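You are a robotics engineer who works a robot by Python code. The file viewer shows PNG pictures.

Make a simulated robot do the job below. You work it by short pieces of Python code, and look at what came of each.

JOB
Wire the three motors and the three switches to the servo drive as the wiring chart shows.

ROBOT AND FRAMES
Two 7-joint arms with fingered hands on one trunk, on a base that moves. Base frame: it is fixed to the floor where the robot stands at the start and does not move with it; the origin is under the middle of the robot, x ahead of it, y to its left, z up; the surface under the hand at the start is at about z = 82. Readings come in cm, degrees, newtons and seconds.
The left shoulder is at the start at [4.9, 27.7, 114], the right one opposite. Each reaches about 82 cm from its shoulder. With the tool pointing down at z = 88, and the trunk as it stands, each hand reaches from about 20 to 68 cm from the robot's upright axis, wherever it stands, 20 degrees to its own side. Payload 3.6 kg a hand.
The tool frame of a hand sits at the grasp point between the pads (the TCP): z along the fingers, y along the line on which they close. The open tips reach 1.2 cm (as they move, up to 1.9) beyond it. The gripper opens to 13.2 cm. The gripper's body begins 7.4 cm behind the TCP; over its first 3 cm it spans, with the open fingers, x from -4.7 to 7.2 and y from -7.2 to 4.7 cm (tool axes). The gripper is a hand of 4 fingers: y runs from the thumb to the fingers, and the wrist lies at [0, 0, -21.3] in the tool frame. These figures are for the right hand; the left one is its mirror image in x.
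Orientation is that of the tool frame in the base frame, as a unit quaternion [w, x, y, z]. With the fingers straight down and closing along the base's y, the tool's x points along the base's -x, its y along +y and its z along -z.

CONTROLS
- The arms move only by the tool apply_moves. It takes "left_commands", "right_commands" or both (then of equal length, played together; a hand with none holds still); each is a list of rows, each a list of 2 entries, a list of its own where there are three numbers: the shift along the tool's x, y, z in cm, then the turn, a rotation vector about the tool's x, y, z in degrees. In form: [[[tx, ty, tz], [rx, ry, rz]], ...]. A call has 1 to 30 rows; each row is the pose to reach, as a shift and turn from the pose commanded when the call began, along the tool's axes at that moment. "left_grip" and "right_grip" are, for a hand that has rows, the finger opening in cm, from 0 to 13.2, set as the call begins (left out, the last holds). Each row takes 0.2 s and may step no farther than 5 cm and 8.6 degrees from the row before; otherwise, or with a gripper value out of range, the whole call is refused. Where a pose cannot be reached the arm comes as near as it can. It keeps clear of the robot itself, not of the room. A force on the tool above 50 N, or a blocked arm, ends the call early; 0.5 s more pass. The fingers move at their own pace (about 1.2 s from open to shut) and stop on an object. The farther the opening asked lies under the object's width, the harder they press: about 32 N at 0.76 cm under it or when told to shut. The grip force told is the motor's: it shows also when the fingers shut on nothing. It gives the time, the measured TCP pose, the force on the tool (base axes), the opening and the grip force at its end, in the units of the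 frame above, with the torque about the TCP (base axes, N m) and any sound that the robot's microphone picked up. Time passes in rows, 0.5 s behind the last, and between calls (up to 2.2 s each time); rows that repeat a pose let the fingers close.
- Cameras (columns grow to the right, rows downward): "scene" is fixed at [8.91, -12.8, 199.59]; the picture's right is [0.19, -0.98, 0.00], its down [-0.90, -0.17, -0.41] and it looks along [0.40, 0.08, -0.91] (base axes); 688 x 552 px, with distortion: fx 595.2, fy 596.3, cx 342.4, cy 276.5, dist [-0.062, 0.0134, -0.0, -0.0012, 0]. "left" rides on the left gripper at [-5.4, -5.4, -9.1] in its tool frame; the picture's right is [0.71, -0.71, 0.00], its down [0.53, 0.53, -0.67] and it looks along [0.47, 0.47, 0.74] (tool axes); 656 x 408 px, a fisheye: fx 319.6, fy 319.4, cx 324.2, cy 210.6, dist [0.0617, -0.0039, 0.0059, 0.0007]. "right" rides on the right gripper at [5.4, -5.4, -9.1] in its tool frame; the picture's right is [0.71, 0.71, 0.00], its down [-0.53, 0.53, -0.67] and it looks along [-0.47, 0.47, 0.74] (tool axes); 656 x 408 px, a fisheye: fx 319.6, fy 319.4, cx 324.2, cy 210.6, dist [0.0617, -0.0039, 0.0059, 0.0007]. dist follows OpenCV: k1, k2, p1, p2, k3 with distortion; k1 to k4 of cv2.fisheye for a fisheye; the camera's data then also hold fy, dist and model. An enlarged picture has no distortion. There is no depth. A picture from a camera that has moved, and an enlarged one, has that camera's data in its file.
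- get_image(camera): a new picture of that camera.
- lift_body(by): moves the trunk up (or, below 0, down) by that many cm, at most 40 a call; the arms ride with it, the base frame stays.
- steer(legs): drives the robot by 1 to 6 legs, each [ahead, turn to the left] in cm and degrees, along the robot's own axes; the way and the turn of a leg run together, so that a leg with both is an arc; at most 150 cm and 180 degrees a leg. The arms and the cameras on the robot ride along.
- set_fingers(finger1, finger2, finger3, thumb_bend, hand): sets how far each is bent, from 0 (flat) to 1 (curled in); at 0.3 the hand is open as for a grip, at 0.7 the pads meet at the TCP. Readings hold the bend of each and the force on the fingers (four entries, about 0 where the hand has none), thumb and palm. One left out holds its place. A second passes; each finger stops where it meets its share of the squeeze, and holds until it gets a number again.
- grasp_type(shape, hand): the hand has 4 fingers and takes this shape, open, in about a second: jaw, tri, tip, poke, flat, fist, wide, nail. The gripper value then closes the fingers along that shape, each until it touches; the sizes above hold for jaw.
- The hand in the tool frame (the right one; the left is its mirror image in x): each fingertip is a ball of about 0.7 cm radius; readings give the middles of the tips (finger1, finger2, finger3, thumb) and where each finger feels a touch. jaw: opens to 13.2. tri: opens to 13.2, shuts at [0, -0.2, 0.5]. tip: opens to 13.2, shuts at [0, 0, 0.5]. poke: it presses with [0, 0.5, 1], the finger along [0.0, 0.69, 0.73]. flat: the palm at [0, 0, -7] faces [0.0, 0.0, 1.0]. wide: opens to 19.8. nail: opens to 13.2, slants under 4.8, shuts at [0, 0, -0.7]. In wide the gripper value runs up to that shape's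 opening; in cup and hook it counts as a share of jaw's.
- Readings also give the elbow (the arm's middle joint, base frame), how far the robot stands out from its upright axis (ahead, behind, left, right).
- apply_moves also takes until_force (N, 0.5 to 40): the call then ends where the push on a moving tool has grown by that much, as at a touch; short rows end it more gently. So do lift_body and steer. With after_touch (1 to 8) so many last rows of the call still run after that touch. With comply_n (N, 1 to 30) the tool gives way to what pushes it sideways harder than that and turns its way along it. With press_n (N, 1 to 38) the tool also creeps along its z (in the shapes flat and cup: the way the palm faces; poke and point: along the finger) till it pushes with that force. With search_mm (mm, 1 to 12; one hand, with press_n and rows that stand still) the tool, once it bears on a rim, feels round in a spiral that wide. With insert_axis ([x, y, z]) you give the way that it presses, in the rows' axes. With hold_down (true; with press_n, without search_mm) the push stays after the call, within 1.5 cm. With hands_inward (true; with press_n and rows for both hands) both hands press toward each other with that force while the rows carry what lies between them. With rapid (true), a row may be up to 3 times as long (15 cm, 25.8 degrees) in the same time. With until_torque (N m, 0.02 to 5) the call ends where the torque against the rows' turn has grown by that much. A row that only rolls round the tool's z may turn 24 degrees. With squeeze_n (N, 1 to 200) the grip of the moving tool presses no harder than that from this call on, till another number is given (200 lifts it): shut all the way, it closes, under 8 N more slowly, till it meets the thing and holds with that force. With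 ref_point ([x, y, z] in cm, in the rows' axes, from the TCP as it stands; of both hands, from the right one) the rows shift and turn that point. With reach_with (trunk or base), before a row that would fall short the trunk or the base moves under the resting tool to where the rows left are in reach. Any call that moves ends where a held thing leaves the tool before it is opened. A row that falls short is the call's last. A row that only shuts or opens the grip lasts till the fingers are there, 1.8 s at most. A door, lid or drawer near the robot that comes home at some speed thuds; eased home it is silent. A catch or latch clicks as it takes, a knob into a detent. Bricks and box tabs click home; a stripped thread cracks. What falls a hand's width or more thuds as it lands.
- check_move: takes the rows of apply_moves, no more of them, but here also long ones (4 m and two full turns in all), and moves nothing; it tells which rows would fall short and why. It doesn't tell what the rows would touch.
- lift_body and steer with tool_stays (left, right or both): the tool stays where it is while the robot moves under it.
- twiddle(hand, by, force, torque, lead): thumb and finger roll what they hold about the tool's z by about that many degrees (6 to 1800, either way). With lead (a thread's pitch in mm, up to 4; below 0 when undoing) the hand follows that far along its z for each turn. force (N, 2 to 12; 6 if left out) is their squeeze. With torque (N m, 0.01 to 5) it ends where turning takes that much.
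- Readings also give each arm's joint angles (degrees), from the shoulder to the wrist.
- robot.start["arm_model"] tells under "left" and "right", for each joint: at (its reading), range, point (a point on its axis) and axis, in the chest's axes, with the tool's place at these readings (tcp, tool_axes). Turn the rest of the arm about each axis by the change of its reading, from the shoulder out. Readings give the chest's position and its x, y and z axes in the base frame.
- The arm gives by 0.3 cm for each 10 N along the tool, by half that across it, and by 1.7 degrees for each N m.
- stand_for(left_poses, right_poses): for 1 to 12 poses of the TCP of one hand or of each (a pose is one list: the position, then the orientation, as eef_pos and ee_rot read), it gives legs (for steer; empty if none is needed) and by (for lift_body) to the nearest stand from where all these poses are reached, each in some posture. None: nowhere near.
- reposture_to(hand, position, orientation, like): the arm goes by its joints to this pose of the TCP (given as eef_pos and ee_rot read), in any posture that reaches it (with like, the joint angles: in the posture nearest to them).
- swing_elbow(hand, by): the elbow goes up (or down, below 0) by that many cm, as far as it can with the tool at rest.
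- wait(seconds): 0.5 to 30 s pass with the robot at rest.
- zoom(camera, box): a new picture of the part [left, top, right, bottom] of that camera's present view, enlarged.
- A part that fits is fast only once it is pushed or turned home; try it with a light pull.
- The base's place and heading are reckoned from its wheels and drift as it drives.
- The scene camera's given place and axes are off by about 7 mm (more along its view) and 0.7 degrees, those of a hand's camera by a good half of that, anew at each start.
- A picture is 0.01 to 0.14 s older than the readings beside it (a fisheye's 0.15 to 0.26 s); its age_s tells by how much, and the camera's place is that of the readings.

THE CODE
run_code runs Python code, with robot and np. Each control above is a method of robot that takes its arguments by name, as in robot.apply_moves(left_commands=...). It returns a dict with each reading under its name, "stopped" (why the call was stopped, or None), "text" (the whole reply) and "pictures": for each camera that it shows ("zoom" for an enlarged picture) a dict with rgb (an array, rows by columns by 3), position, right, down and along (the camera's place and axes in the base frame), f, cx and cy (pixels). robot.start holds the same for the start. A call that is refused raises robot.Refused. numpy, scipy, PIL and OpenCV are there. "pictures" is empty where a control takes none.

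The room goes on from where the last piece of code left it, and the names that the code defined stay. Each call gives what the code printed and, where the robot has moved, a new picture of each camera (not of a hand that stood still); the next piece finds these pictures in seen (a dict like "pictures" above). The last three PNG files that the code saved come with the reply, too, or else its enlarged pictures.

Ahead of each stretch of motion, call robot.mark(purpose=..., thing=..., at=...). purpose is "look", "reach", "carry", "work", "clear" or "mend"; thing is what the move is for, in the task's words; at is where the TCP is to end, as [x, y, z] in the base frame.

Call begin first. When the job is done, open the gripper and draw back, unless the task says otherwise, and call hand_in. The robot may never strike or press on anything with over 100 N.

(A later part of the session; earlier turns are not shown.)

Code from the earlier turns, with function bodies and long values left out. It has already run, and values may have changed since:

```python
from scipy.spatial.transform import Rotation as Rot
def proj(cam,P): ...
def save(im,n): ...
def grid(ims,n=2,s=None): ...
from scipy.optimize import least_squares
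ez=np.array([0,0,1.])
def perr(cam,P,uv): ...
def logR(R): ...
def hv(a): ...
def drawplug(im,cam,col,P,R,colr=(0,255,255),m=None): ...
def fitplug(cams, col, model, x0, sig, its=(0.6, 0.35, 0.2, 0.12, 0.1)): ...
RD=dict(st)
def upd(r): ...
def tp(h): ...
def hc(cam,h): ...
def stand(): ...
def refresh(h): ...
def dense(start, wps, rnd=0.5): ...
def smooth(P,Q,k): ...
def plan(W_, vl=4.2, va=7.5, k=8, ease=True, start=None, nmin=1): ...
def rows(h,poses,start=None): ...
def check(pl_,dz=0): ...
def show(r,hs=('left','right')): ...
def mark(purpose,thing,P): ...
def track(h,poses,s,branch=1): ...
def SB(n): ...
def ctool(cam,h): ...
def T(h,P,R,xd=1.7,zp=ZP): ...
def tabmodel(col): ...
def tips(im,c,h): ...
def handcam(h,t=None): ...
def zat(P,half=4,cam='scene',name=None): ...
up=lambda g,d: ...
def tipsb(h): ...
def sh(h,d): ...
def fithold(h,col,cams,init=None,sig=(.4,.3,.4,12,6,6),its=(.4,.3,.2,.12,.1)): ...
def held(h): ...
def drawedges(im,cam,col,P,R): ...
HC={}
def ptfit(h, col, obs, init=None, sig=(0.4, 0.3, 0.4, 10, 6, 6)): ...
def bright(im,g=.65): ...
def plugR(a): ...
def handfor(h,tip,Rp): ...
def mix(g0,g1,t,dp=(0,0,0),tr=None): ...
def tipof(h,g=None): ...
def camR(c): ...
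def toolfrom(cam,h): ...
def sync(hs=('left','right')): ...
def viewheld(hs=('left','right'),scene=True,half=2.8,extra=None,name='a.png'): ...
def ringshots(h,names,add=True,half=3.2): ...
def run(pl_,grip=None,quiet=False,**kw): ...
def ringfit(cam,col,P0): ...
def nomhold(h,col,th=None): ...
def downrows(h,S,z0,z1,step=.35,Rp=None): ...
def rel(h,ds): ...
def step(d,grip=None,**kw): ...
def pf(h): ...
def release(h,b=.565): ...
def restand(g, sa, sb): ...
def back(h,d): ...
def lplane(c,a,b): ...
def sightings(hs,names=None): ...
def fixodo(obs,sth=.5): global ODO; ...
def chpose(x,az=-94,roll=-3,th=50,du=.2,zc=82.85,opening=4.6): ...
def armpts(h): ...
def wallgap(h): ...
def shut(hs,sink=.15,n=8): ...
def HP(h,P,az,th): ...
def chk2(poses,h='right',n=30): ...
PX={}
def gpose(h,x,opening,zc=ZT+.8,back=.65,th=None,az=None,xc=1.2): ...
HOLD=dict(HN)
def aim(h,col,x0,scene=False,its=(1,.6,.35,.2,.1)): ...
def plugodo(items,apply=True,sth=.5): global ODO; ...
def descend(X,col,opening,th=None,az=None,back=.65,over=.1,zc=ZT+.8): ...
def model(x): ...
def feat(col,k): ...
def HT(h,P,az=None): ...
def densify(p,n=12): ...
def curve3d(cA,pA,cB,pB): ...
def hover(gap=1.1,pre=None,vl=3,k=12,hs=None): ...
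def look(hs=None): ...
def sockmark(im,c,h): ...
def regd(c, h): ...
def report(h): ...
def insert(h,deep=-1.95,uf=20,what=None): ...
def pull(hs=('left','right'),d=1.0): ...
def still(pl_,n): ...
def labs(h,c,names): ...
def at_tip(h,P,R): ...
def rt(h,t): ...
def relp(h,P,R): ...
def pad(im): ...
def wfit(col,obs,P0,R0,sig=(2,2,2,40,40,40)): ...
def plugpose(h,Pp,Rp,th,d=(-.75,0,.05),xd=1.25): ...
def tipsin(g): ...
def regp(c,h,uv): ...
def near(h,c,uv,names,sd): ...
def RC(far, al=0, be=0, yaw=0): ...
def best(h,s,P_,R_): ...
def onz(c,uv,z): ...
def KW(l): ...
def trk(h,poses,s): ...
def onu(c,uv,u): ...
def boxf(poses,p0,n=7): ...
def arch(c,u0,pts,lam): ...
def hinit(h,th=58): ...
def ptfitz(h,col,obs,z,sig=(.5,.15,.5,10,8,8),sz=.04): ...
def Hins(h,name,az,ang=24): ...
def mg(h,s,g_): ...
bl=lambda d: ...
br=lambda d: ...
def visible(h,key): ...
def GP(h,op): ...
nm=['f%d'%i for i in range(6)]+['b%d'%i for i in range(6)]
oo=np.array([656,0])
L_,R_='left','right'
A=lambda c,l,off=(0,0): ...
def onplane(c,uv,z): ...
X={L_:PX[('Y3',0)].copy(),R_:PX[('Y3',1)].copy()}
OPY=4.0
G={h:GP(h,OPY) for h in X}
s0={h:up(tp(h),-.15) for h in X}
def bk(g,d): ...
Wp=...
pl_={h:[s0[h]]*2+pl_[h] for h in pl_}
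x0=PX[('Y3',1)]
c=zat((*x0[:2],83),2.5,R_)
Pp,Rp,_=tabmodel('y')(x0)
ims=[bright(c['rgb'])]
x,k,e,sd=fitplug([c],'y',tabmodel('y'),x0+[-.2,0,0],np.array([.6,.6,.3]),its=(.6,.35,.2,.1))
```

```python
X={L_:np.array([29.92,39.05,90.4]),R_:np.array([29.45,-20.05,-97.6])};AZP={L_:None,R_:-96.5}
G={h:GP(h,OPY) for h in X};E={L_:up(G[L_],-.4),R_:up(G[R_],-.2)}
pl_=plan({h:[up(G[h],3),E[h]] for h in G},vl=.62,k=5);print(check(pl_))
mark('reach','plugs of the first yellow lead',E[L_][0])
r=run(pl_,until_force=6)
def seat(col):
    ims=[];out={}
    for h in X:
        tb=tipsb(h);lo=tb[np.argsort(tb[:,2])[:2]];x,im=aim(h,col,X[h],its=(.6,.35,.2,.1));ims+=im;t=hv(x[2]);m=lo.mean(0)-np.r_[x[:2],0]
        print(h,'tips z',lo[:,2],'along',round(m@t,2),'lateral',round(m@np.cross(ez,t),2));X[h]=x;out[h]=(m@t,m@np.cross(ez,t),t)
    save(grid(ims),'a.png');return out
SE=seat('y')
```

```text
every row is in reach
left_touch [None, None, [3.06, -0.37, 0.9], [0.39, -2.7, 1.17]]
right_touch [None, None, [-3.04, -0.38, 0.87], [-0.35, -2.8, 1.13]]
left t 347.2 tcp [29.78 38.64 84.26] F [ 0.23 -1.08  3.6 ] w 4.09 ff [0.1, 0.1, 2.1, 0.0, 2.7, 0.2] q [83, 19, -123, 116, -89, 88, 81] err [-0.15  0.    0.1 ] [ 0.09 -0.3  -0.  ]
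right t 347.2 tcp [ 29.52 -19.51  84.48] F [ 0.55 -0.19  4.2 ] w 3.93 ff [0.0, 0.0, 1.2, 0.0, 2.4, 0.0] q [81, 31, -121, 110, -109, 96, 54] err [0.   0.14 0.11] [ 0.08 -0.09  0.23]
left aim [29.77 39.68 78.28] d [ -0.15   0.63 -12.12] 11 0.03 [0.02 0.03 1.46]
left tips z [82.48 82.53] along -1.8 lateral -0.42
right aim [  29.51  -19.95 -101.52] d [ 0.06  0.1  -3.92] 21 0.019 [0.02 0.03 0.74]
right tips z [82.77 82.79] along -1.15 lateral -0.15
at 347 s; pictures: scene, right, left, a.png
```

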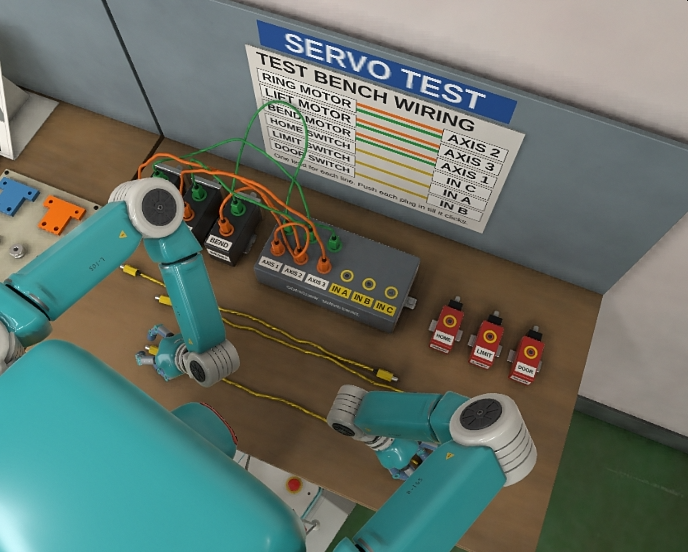

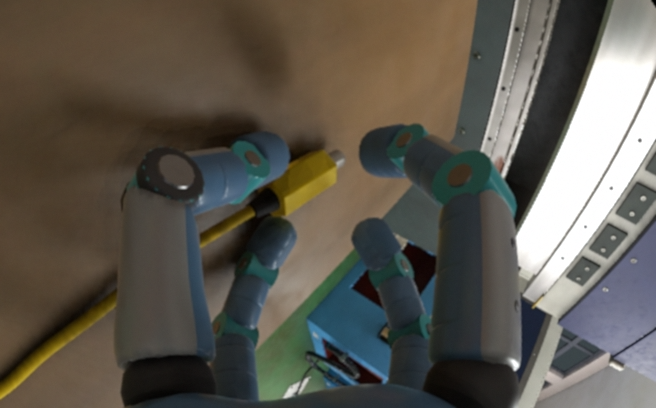

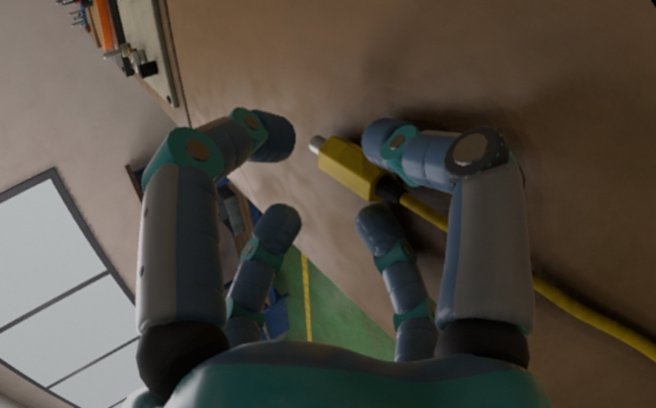

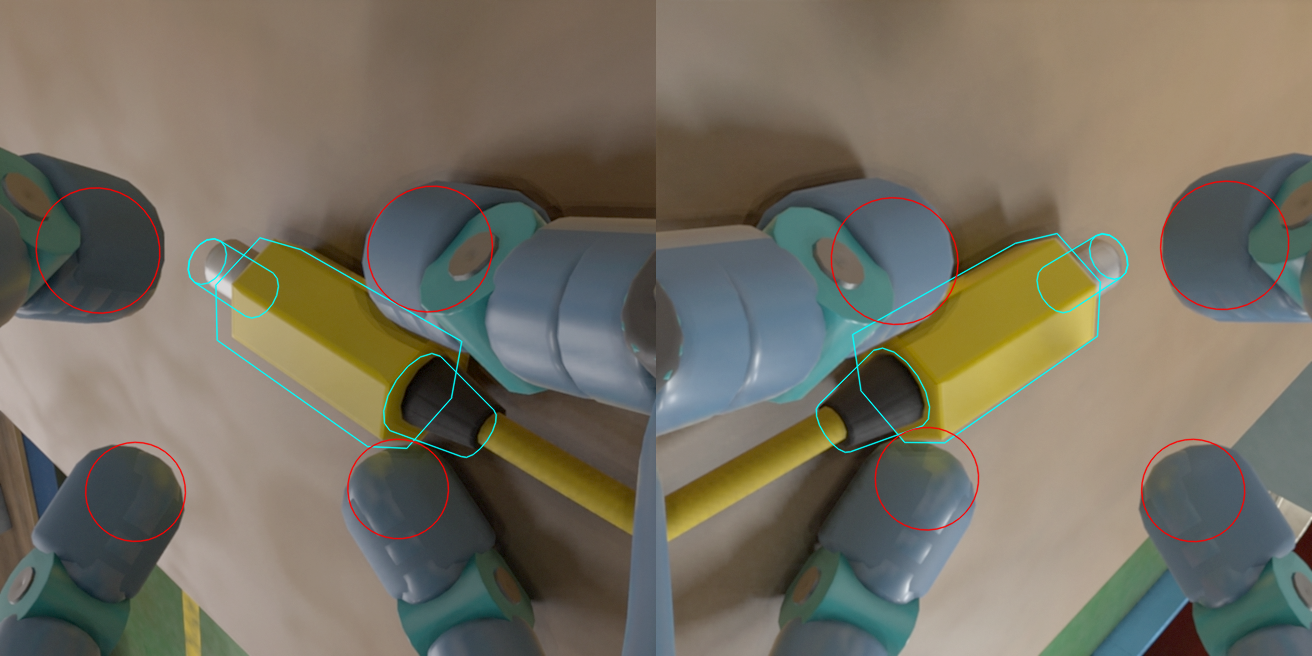

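```python
X={L_:np.array([29.92,39.05,90.4]),R_:np.array([29.45,-20.05,-97.6])}
CY={h:zat((*X[h][:2],83),4,h) for h in X}
def tabfit(h,c,col,l,x0,off=(0,0)):
    def f(x):
        P,Rm,_=tabmodel(col)(x);P=P+[0,0,x[3]]
        return np.r_[np.concatenate([perr(c,P+Rm@feat(col,k),np.array(u,float)-off)/.03 for k,u in l]),(x[2]-x0[2])/3,x[3]/.12]
    s=least_squares(f,np.r_[x0,0]);x=s.x;tb=tipsb(h);lo=tb[np.argsort(tb[:,2])[:2]];t=hv(x[2]);m=lo.mean(0)-np.r_[x[:2],0]
    print(h,x,'res',[round(float(np.linalg.norm(s.fun[3*i:3*i+3])*.03),2) for i in range(len(l))],'along',round(m@t,2),'lateral',round(m@np.cross(ez,t),2));return x
xl=tabfit(L_,CY[L_],'y',[('f2',(232,288)),('f1',(233,333)),('f3',(268,243)),('b2',(385,380)),('b1',(378,440))],X[L_])
xr=tabfit(R_,CY[R_],'y',[('f1',(1096,286)),('f2',(1093,334)),('f0',(1056,238)),('b1',(938,382)),('b2',(940,440))],X[R_],oo)
ims=[]
for h,x in((L_,xl),(R_,xr)):
    P,Rm,_=tabmodel('y')(x);ims.append(tips(drawedges(bright(CY[h]['rgb']),CY[h],'y',P+[0,0,x[3]],Rm),CY[h],h))
save(grid(ims),'a.png')
```

```text
left [29.76 39.16 91.52 -0.33] res [0.06, 0.1, 0.07, 0.02, 0.02] along -1.32 lateral -0.02
right [ 29.36 -20.09 -98.74  -0.1 ] res [0.03, 0.06, 0.04, 0.01, 0.02] along -1.32 lateral 0.03
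at 347 s; pictures: a.png
```

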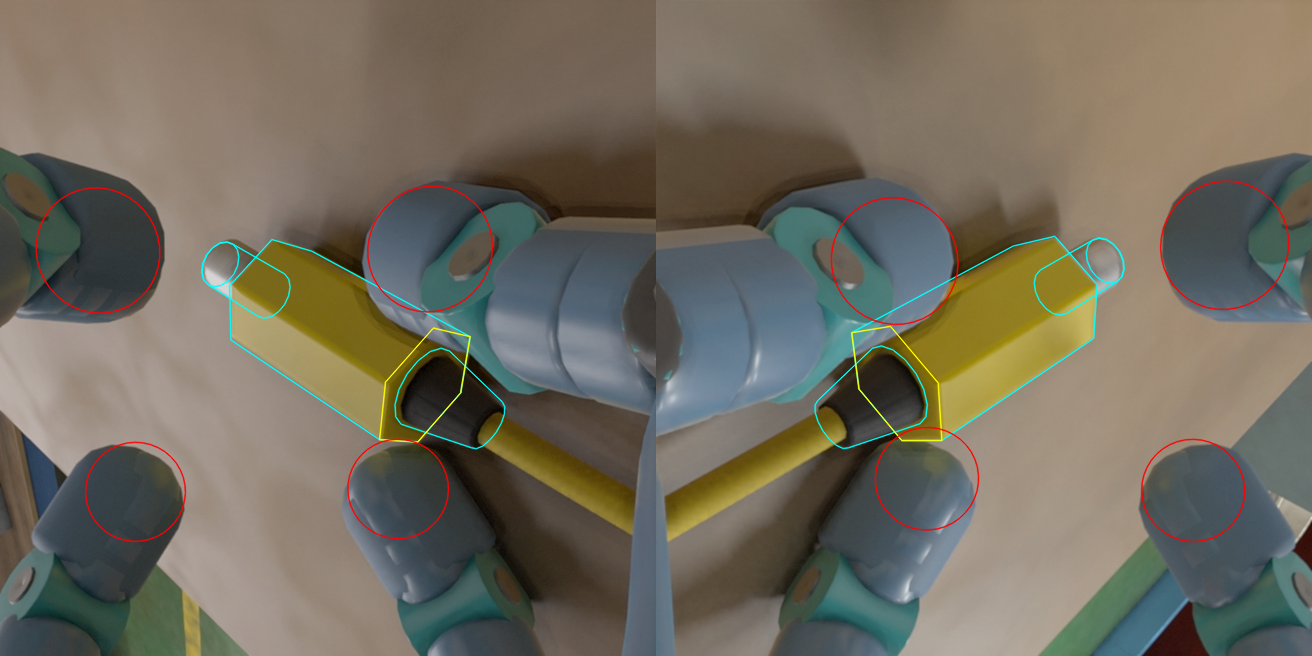

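```python
rw=[[0,0,-.2],[0,0,-.4]]+[[0,0,-.52]]*5
r=step({L_:rw,R_:rw},grip={L_:1.0,R_:1.0},squeeze_n=22)
COL={L_:'y',R_:'y'}
for h in COL:
    print(h,RD[h+'_bend'],tipsb(h).round(2).tolist(),RD[h+'_touch'])
    HOLD[h]=hinit(h)
viewheld(scene=False)
```

```text
left_mean force [-0.01, -0.94, 3.98]
right_mean force [0.15, 0.18, 3.22]
left t 348.8 tcp [29.77 38.62 83.77] F [ 1.31 -0.84  4.4 ] w 2.58 ff [0.1, 0.0, 25.7, 0.1, 30.5, 0.0]
right t 348.8 tcp [ 29.6  -19.49  83.94] F [-0.83  0.54  2.8 ] w 2.54 ff [0.1, 0.0, 24.0, 0.0, 24.0, 0.0]
left [0.73, 0.74, 0.67, 0.62] [[30.25, 38.77, 84.21], [29.38, 38.6, 84.25], [28.77, 38.11, 82.82], [31.02, 38.13, 82.6]] [None, None, [1.18, -0.2, 0.34], [0.25, -1.49, 0.55]]
right [0.74, 0.73, 0.66, 0.62] [[29.88, -19.62, 84.35], [29.24, -19.5, 84.36], [28.6, -18.86, 82.97], [30.88, -19.19, 82.73]] [None, None, [-1.2, -0.15, 0.37], [-0.29, -1.45, 0.48]]
at 349 s; pictures: scene, right, left, a.png
```

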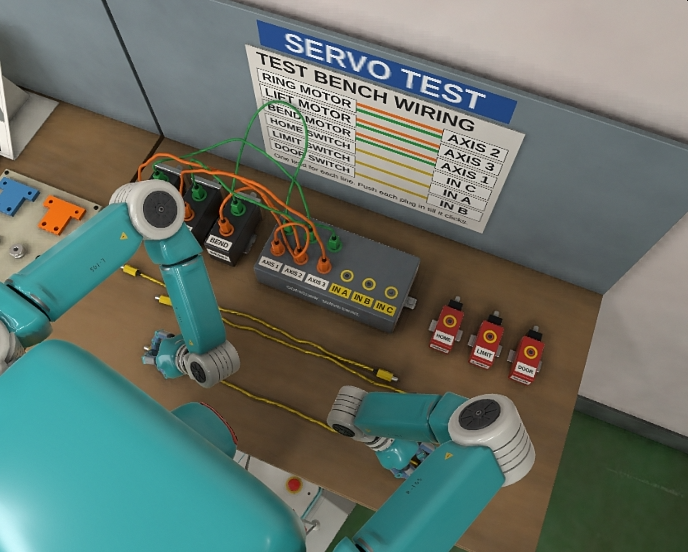

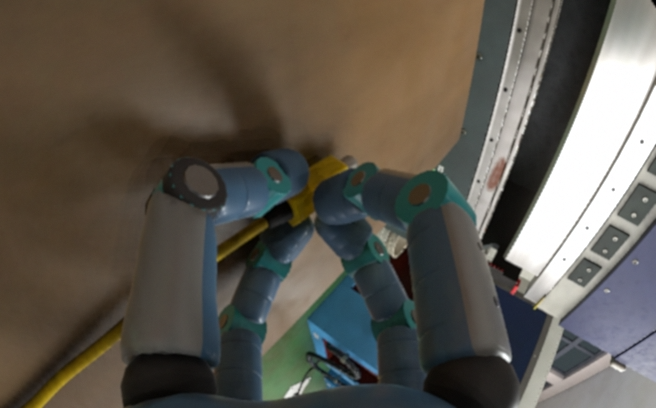

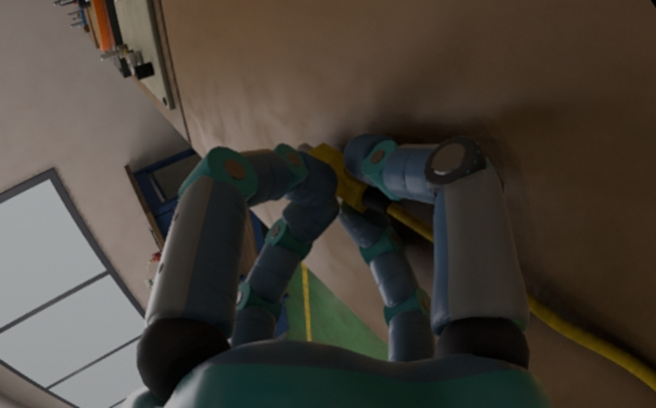

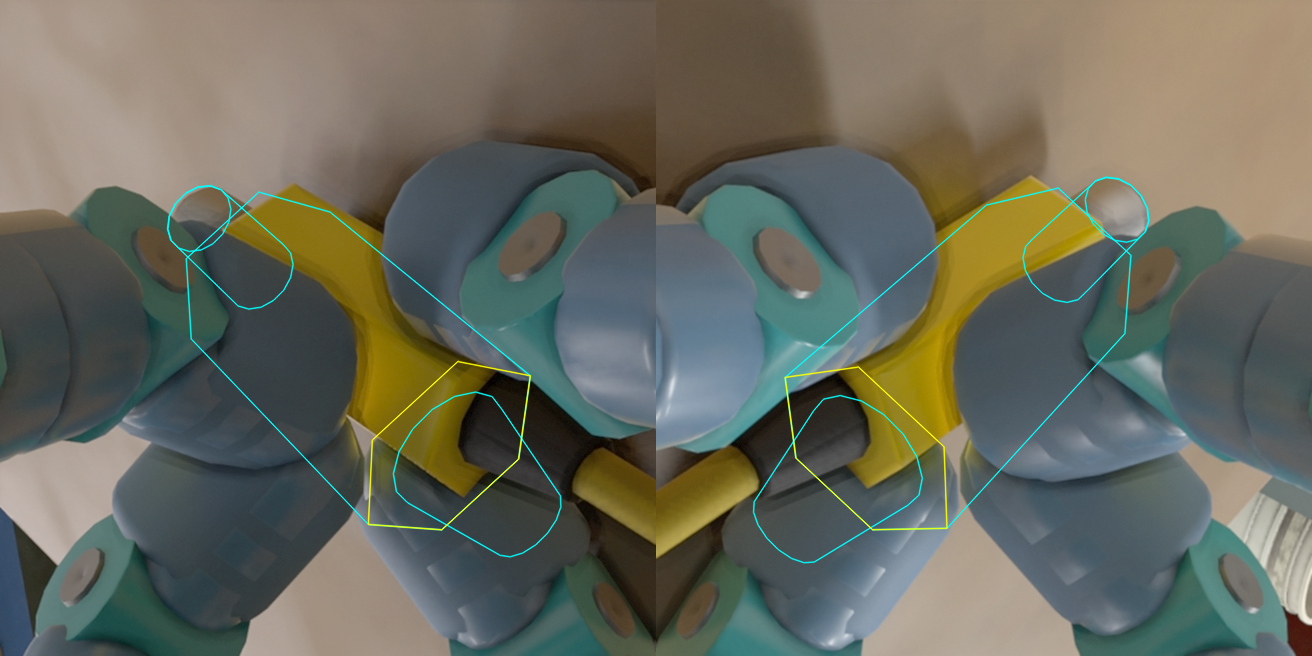

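```python
ims=[]
for h,x in((L_,xl),(R_,xr)):
    P,Rm,_=tabmodel('y')(x);P=P+[0,0,x[3]];p,R=tp(h);HOLD[h]=(R.T@(P-p),R.T@Rm)
    c=zat(P,2.2,h);HC[h]=(None,c);ims.append(bright(c['rgb']));print(h,labs(h,c,nm+['tip','rel']))
save(grid(ims),'a.png')
save(grid([drawedges(bright(HC[h][1]['rgb']),HC[h][1],'y',*held(h)) for h in(L_,R_)]),'b.png')
```

```text
left {'f0': [189, 355], 'f1': [108, 343], 'f2': [102, 237], 'f3': [186, 146], 'f4': [267, 168], 'f5': [265, 271], 'b0': [471, 545], 'b1': [393, 542], 'b2': [402, 430], 'b3': [496, 323], 'b4': [572, 338], 'b5': [556, 448], 'tip': [90, 194], 'rel': [602, 514]}
right {'f0': [478, 142], 'f1': [561, 236], 'f2': [552, 339], 'f3': [467, 347], 'f4': [392, 261], 'f5': [394, 159], 'b0': [168, 323], 'b1': [261, 434], 'b2': [265, 544], 'b3': [184, 542], 'b4': [100, 441], 'b5': [89, 333], 'tip': [570, 187], 'rel': [56, 514]}
at 349 s; pictures: a.png, b.png
```

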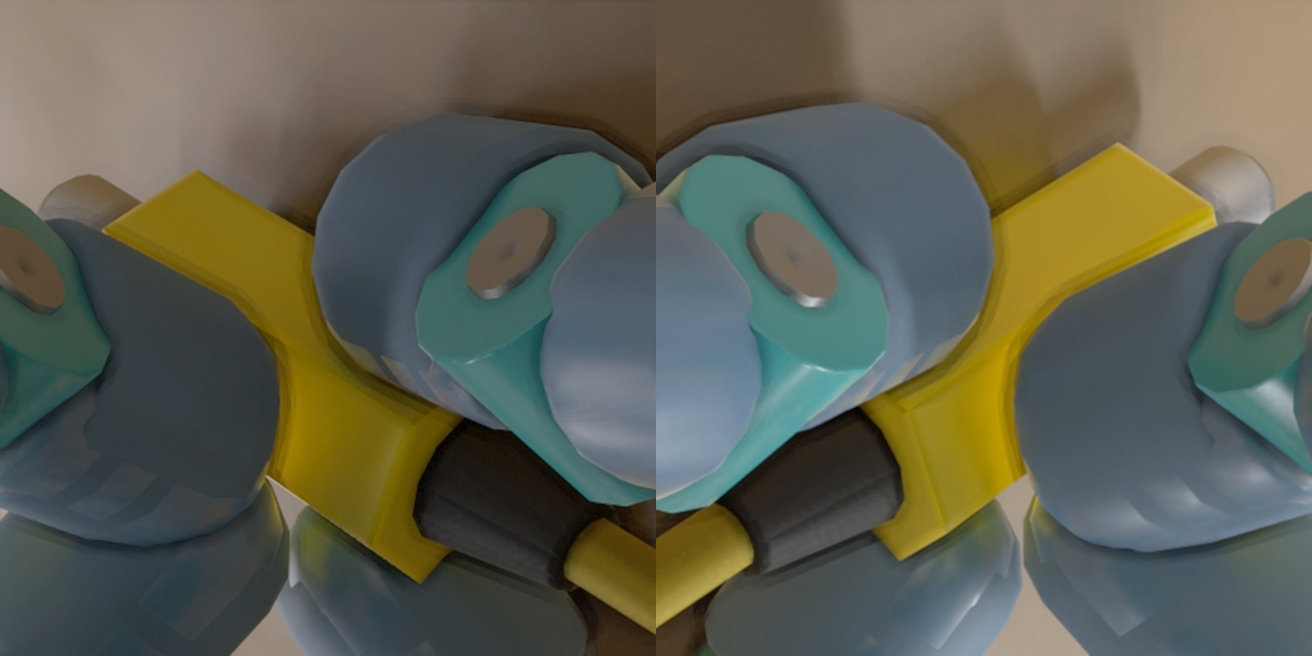

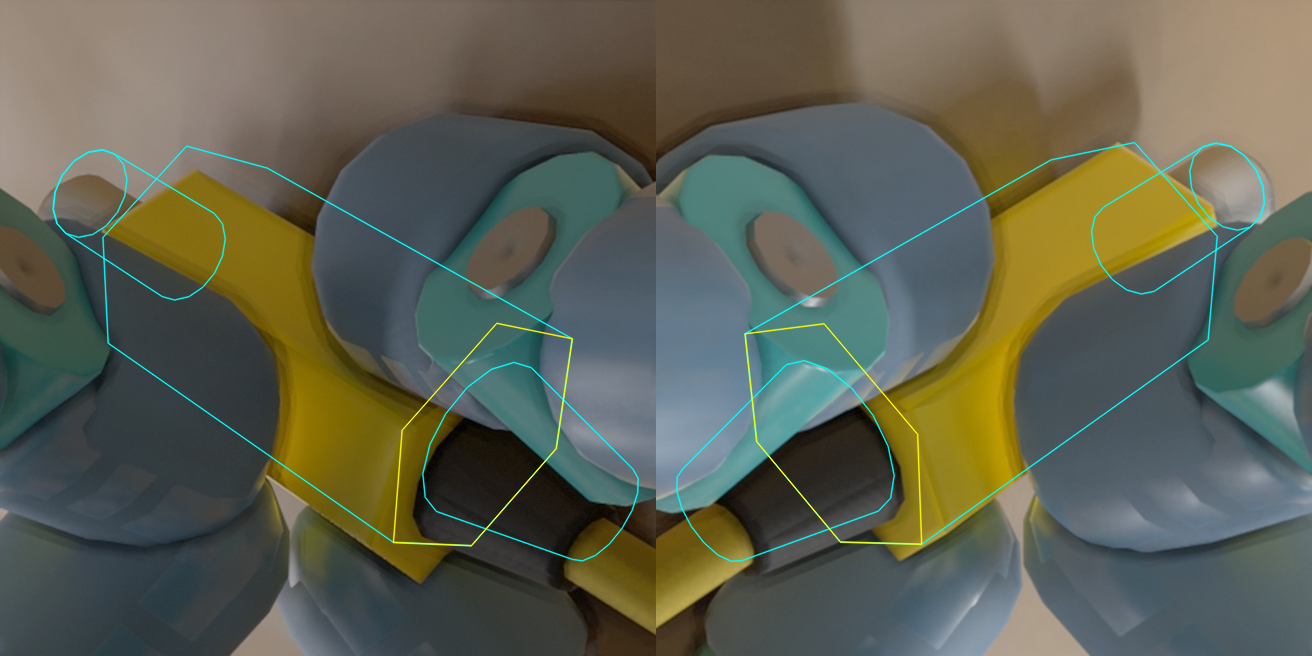

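```python
HI={h:HOLD[h] for h in HOLD}
oL=A(HC[L_][1],[('f3',(197,169),.025),('f2',(103,230),.05),('b2',(402,425),.06),('b1',(378,542),.04),('b0',(421,583),.025)])
oR_=A(HC[R_][1],[('f0',(1118,142),.025),('f1',(1214,208),.03),('b1',(905,407),.05),('b2',(945,530),.04),('b3',(900,560),.025)],oo)
HOLD[L_]=ptfit(L_,'y',oL,init=HI[L_],sig=(.25,.25,.25,40,6,6));HOLD[R_]=ptfit(R_,'y',oR_,init=HI[R_],sig=(.25,.25,.25,40,6,6))
for h in HOLD:
    Pp,Rp=held(h);p,R=tp(h);print(h,HOLD[h][0],np.degrees(np.arccos(HOLD[h][1][2,0])),Pp,Rp[:,0],Rp[:,1],'tips',((tipsb(h)-Pp)@Rp).round(2).tolist(),'touch',[((p+R@np.array(t)-Pp)@Rp).round(2).tolist() for t in RD[h+'_touch'] if t])
save(grid([drawedges(bright(HC[h][1]['rgb']),HC[h][1],'y',*held(h)) for h in(L_,R_)]),'b.png')
```

```text
left fit [ 0.09  0.25  0.08 19.62 -1.91 -0.51] sd [0.09 0.09 0.09 1.96 1.34 1.2 ] res [0.0, 0.01, 0.07, 0.06, 0.01]
right fit [  0.26  -0.23  -0.04 -20.57  -2.35   2.53] sd [0.09 0.08 0.07 1.75 1.26 1.16] res [0.01, 0.03, 0.01, 0.03, 0.03]
left [ 0.57 -0.2   1.28] 41.77843080606195 [29.51 39.24 82.53] [-0.01  1.    0.03] [-0.94 -0.02  0.34] tips [[-0.44, -0.12, 1.85], [-0.59, 0.71, 1.59], [-1.11, 0.82, 0.05], [-1.13, -1.37, 0.6]] touch [[-0.99, 0.52, 0.14], [-1.01, -1.07, 0.37]]
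right [-0.6  -0.01  1.51] 41.977542680539806 [ 29.09 -20.31  82.63] [-0.1  -0.99  0.03] [ 0.93 -0.11 -0.35] tips [[-0.72, 0.05, 1.87], [-0.76, -0.56, 1.66], [-1.38, -0.73, 0.13], [-1.3, 1.51, 0.72]] touch [[-1.2, -0.43, 0.24], [-1.29, 1.13, 0.53]]
at 349 s; pictures: b.png
```

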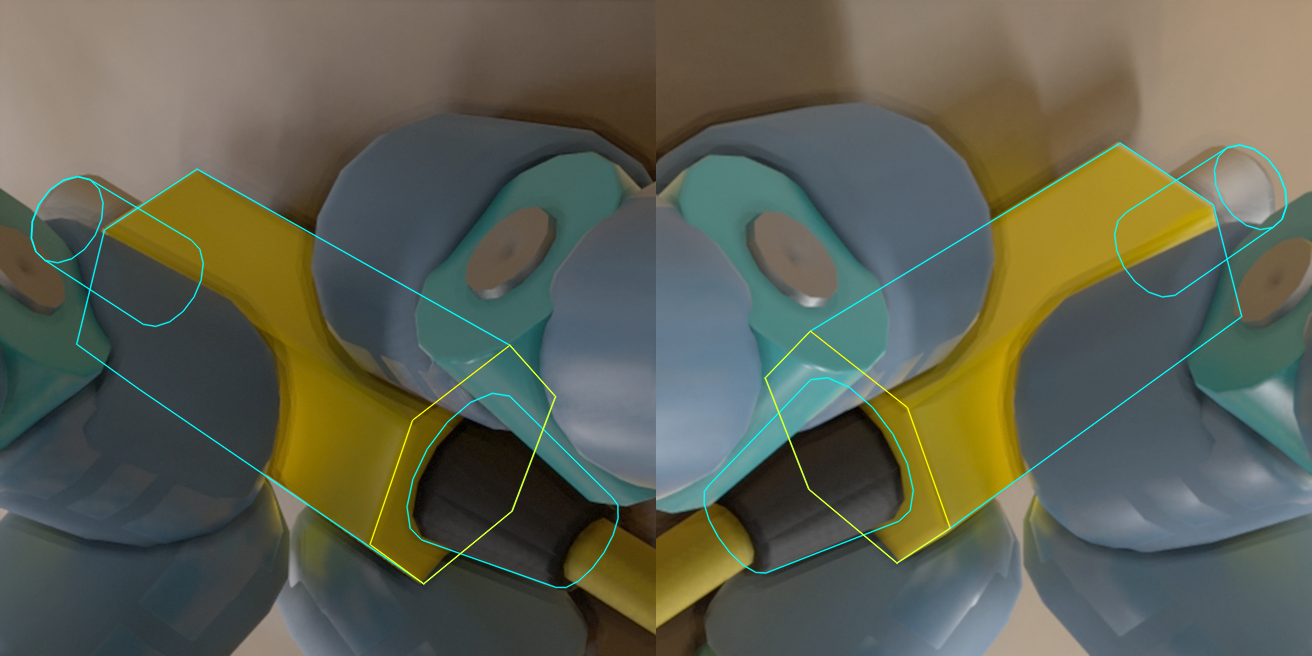

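```python
def yfit(h,obs,init,sig=(.5,.5,.5,30,15,8),z=None,col='y',st_=.07):
    P0,R0_=init;p,R=tp(h);T_=[np.array(t,float) for t in RD[h+'_touch'][2:4] if t];ft_=np.array(RD[h+'_fingertips'])[2:4];d=ft_[1]-ft_[0];d/=np.linalg.norm(d);mid=ft_.mean(0)
    loc=lambda x:(P0+R0_@x[:3],R0_@Rot.from_rotvec(np.radians(x[3:6])).as_matrix())
    def f(x):
        a,b=loc(x);q=a+b[:,0]*((mid-a)@b[:,0])
        r=[np.concatenate([perr(c,p+R@(a+b@feat(col,k)*x[6]),uv)/s for c,k,uv,s in obs]),x[:6]/np.array(sig),[(q-mid)@d/st_,(x[6]-1)/.02]]
        if z is not None: r.append([((p+R@(a+b@feat(col,'tip')))[2]-z)/.04])
        return np.concatenate(r)
    s=least_squares(f,np.r_[np.zeros(6),1]);sd=np.sqrt(np.diag(np.linalg.inv(s.jac.T@s.jac)));a,b=loc(s.x)
    print(h,'fit',s.x,'sd',sd,'res',[round(float(np.linalg.norm(s.fun[3*i:3*i+3])*o_[3]),2) for i,o_ in enumerate(obs)],'\n  hold',a,'off axis',round(np.degrees(np.arccos(b[2,0])),1),'tips',((np.array(RD[h+'_fingertips'])-a)@b).round(2).tolist());return a,b
HOLD[L_]=yfit(L_,oL,HOLD[L_]);HOLD[R_]=yfit(R_,oR_,HOLD[R_])
save(grid([drawedges(bright(HC[h][1]['rgb']),HC[h][1],'y',*held(h)) for h in(L_,R_)]),'b.png')
def azfor(h,a):
    z=handfor(h,[0,0,0],plugR(0))[1][:,2];return a-np.degrees(np.arctan2(z[1],z[0]))
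TG={L_:'INC',R_:'HOME'}
for aL,aR in[(-30,25),(-40,30),(-25,15),(-45,40)]:
    AZ={L_:azfor(L_,aL),R_:azfor(R_,aR)};gi={h:HT(h,SB(TG[h])) for h in TG};g0={h:tp(h) for h in TG}
    print(aL,aR,{h:trk(h,[gi[h],up(gi[h],5)],stand()) for h in TG},[round(np.degrees(np.linalg.norm(logR(g0[h][1].T@gi[h][1])))) for h in TG],[(gi[h][0]-21.3*gi[h][1][:,2]).round(1) for h in TG])
```

```text
left fit [-0.29 -0.18  0.38  0.33  0.91  0.81  0.97] sd [0.07 0.04 0.09 2.04 1.47 1.03 0.01] res [0.01, 0.01, 0.08, 0.06, 0.02] 
  hold [ 0.34 -0.39  0.87] off axis 41.2 tips [[-0.17, 0.07, 1.47], [-0.31, 0.9, 1.2], [-0.8, 1.0, -0.34], [-0.86, -1.18, 0.22]]
right fit [-0.37  0.26  0.49 -0.14  0.98 -0.82  0.96] sd [0.07 0.04 0.09 1.84 1.38 1.   0.01] res [0.01, 0.03, 0.03, 0.04, 0.04] 
  hold [-0.29 -0.28  0.98] off axis 41.4 tips [[-0.36, -0.21, 1.38], [-0.4, -0.83, 1.16], [-0.99, -1.0, -0.38], [-0.95, 1.24, 0.21]]
-30 25 {'left': [33, 36], 'right': [42, 47]} [104, 104] [array([ 45.2,   6.5, 108. ]), array([ 44.6, -20.3, 105.2])]
-40 30 {'left': [32, 38], 'right': [54, 50]} [100, 102] [array([ 46.7,   8.6, 108. ]), array([ 45.2, -21.5, 105.2])]
-25 15 {'left': [32, 35], 'right': [27, 32]} [106, 109] [array([ 44.6,   5.3, 108. ]), array([ 43.7, -17.8, 105.2])]
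-45 40 {'left': [32, 38], 'right': [61, 56]} [98, 99] [array([ 47.6,   9.6, 108. ]), array([ 46.7, -23.6, 105.2])]
at 349 s; pictures: b.png
```

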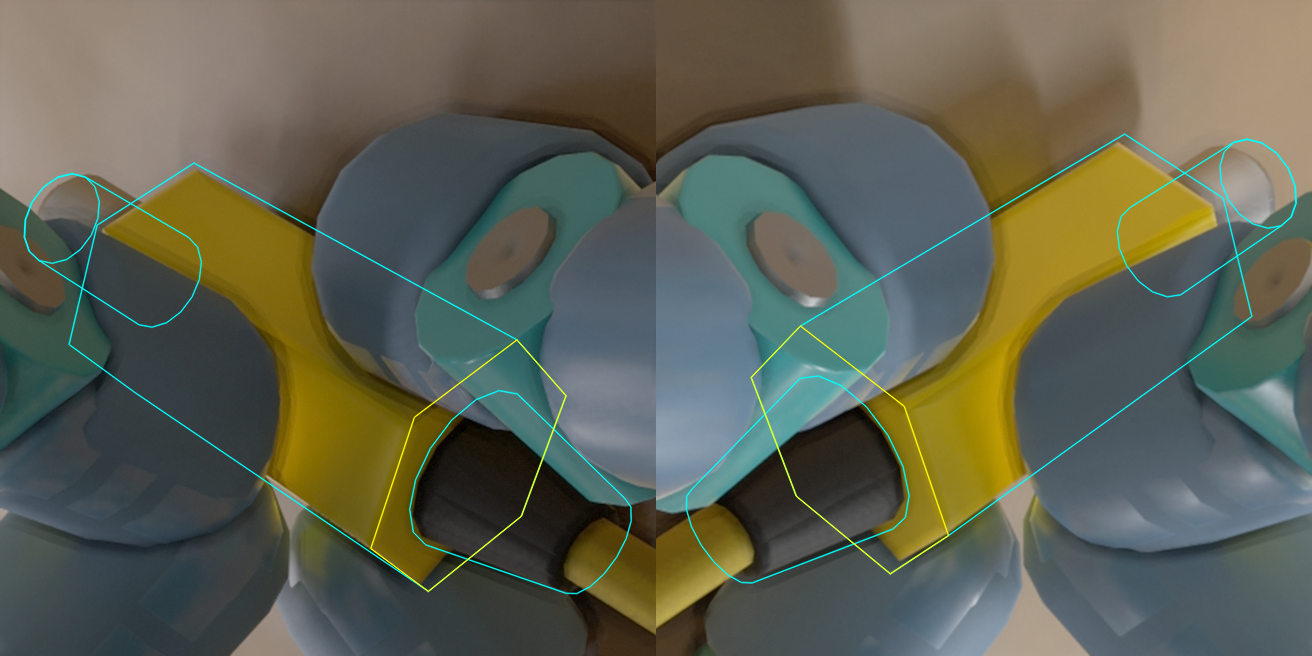

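```python
AZH={L_:-36,R_:32};AZ={h:azfor(h,AZH[h]) for h in TG};gi={h:HT(h,SB(TG[h])) for h in TG};g0={h:tp(h) for h in TG}
print({h:tipof(h) for h in TG})
PRE={L_:[at_tip(L_,(30,41,88.5),rt(L_,.1)),at_tip(L_,(36,34,93),rt(L_,.5)),at_tip(L_,(43,23,95.5),rt(L_,.95)),HT(L_,(50,7,94.3)),HT(L_,(55.8,0,92))],
     R_:[at_tip(R_,(29.5,-22.3,88.5),rt(R_,.1)),at_tip(R_,(35,-21.5,93),rt(R_,.5)),at_tip(R_,(42,-19.5,95),rt(R_,.95)),HT(R_,(50,-16,92.5)),HT(R_,(56,-14.4,89.2))]}
g={h:HT(h,SB(TG[h])+[0,0,1.5]) for h in TG}
pl_=plan({h:PRE[h]+[g[h]] for h in TG},vl=3.5,k=10);print(len(pl_[L_]),check(pl_))
for i in range(0,len(pl_[L_]),2):
    a=relp(L_,*pl_[L_][i]);b=relp(R_,*pl_[R_][i]);print(i,a.round(1),b.round(1),round(np.linalg.norm(a-b),1),tipof(L_,pl_[L_][i])[2].round(1),tipof(R_,pl_[R_][i])[2].round(1),(pl_[L_][i][1]@HOLD[L_][1][:,0]).round(2))
for h in TG: print(h,trk(h,pl_[h][::2],stand()))
print(np.linalg.norm(relp(L_,*tp(L_))-relp(R_,*tp(R_))))
```

```text
{'left': array([29.73, 41.65, 82.87]), 'right': array([ 29.22, -22.65,  83.05])}
24 every row is in reach
0 [30.  36.3 84.3] [ 30.  -17.4  84.5] 53.7 84.3 84.4 [-0.05  1.   -0.02]
2 [31.1 35.3 89.6] [ 31.  -17.3  89.6] 52.6 88.7 88.7 [-0.11  0.98 -0.18]
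4 [33.5 33.3 92.5] [ 33.2 -17.5  92.4] 50.8 90.4 90.4 [-0.17  0.9  -0.39]
6 [35.8 31.4 95.1] [ 35.3 -17.8  95.1] 49.2 92.0 92.0 [-0.21  0.78 -0.59]
8 [38.  29.2 97.2] [ 37.3 -18.1  97.1] 47.3 93.3 93.2 [-0.2   0.62 -0.76]
10 [40.  26.6 98.6] [ 39.2 -18.4  98.4] 45.1 94.0 93.7 [-0.16  0.42 -0.89]
12 [42.  24.2 99.9] [ 41.1 -18.8  99.5] 43.0 94.9 94.4 [-0.09  0.21 -0.97]
14 [ 44.2  20.4 100.5] [ 43.3 -18.7  99.8] 39.0 95.3 94.6 [-0.03  0.07 -1.  ]
16 [ 46.8  14.2 100.1] [ 46.4 -17.5  98.9] 31.7 94.9 93.7 [-0.02  0.03 -1.  ]
18 [49.6  8.1 99.5] [ 49.5 -16.2  97.8] 24.4 94.3 92.6 [-0.    0.01 -1.  ]
20 [53.5  2.8 98.1] [ 53.6 -15.   95.7] 18.0 92.9 90.5 [-0. -0. -1.]
22 [57.4 -0.7 96.2] [ 57.5 -14.1  93.3] 13.7 91.0 88.1 [-0.  0. -1.]
left [25, 14, 8, 4, 1, 0, -1, 3, 14, 22, 27, 33]
right [22, 20, 16, 14, 15, 16, 18, 21, 26, 32, 41, 52]
53.94025606850109
at 349 s; pictures: scene
```

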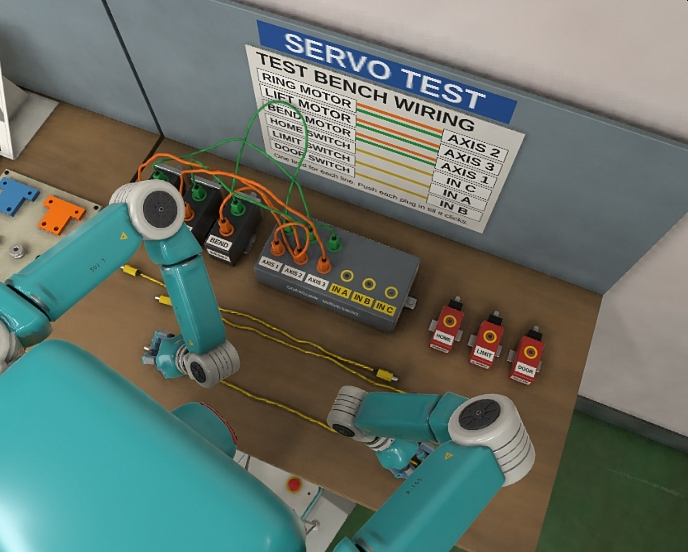

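```python
PRE={L_:[at_tip(L_,(31,40.7,88.5),rt(L_,.08)),at_tip(L_,(41,32,92.5),rt(L_,.5)),at_tip(L_,(47.5,20.5,95),rt(L_,.95)),HT(L_,(52,6,94)),HT(L_,(56.3,0,92))],
     R_:[at_tip(R_,(30.3,-22.6,88.5),rt(R_,.08)),at_tip(R_,(39,-23,92.5),rt(R_,.5)),at_tip(R_,(45.5,-21.5,94.5),rt(R_,.95)),HT(R_,(51.5,-16.5,92.3)),HT(R_,(56.3,-14.4,89.2))]}
pl_=plan({h:PRE[h]+[g[h]] for h in TG},vl=3.5,k=10);print(len(pl_[L_]),check(pl_))
for i in range(0,len(pl_[L_]),2):
    a=relp(L_,*pl_[L_][i]);b=relp(R_,*pl_[R_][i]);print(i,a.round(1),b.round(1),round(np.linalg.norm(a-b),1),tipof(L_,pl_[L_][i])[2].round(1),tipof(R_,pl_[R_][i])[2].round(1),(pl_[L_][i][1]@HOLD[L_][1][:,0]).round(2))
for h in TG: print(h,trk(h,pl_[h][::2],stand()))
```

```text
23 every row is in reach
0 [30.3 36.2 84.3] [ 30.2 -17.5  84.4] 53.7 84.3 84.4 [-0.04  1.   -0.01]
2 [32.4 34.9 89.4] [ 32.  -17.6  89.4] 52.5 88.6 88.6 [-0.1   0.98 -0.15]
4 [36.  32.4 92. ] [ 35.2 -18.2  92. ] 50.6 90.1 90.1 [-0.17  0.92 -0.37]
6 [39.7 29.9 94.4] [ 38.3 -18.9  94.4] 48.9 91.5 91.5 [-0.2   0.8  -0.57]
8 [42.7 27.5 96.5] [ 41.  -19.6  96.5] 47.1 92.7 92.6 [-0.2   0.64 -0.74]
10 [44.6 24.7 97.9] [ 42.8 -20.1  97.7] 44.9 93.4 93.2 [-0.17  0.45 -0.88]
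12 [46.4 22.1 99.2] [ 44.5 -20.7  98.9] 42.8 94.2 93.8 [-0.11  0.24 -0.96]
14 [ 48.1  18.5 100. ] [ 46.3 -20.5  99.4] 39.1 94.8 94.2 [-0.04  0.07 -1.  ]
16 [50.1 12.3 99.6] [ 48.9 -18.6  98.5] 30.9 94.4 93.3 [-0.02  0.03 -1.  ]
18 [52.3  6.  99. ] [ 51.8 -16.5  97.2] 22.5 93.8 92.0 [-0.  0. -1.]
20 [56.   0.7 97.2] [ 55.9 -14.6  94.5] 15.6 92.0 89.3 [-0. -0. -1.]
22 [58.2 -1.  95.7] [ 58.2 -13.9  92.7] 13.2 90.5 87.5 [ 0.  0. -1.]
left [25, 17, 14, 13, 12, 10, 9, 12, 21, 25, 31, 34]
right [22, 23, 21, 22, 24, 25, 27, 29, 33, 38, 47, 54]
at 349 s; pictures: scene
```

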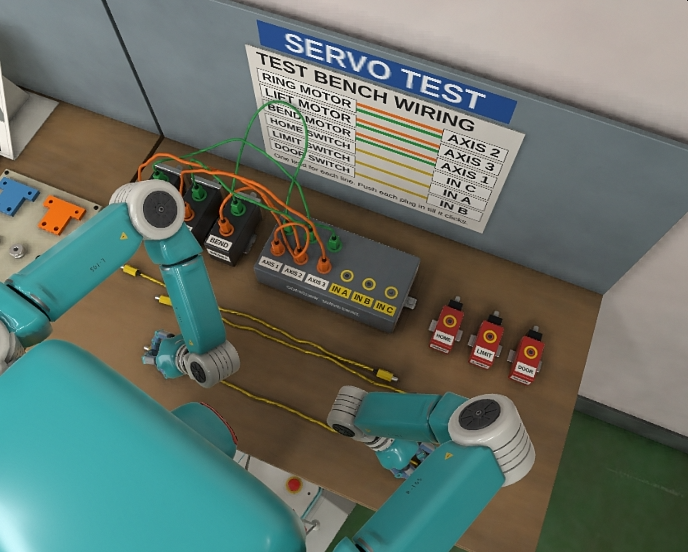

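```python
mark('carry','yellow lead to IN C and HOME switch',g[L_][0])
hover(1.5,pre=PRE,vl=3.3,k=10)
```

```text
every row is in reach 24
left_touch [None, None, [1.33, -0.15, 0.27], [0.34, -1.5, 0.42]]
right_touch [None, None, [-1.28, -0.16, 0.3], [-0.31, -1.37, 0.5]]
left t 354.2 tcp [57.68 -0.59 93.33] F [ 0.03 -0.61  0.  ] w 2.65 ff [0.0, 0.1, 9.4, 0.0, 9.4, 0.0] q [84, 16, -93, 78, -136, 51, 121] err [ 0.3  -0.12 -0.14] [-0.06  0.42  0.15]
right t 354.2 tcp [ 57.37 -14.57  90.43] F [ 0.09  0.53 -0.3 ] w 2.42 ff [0.0, 0.0, 9.6, 0.1, 9.5, 0.0] q [71, 55, -93, 87, -101, 20, 54] err [-0.02 -0.12 -0.24] [-0.47  0.09 -0.22]
left INC ring (array([58.08, -1.15, 88.96]), np.float64(1.2896800507147386), 44) model [58.18 -1.02 88.96] tip-ring [0.37 0.01 1.36] axis [-0.01 -0.   -1.  ] [-0.85 -0.53  0.01]
right HOME ring (array([ 57.97, -13.72,  86.  ]), np.float64(1.301591707749656), 49) model [ 58.19 -13.93  86.  ] tip-ring [ 0.2  -0.37  1.26] axis [-0.   -0.01 -1.  ] [ 0.8 -0.6  0. ]
at 354 s; pictures: scene, right, left, a.png
```

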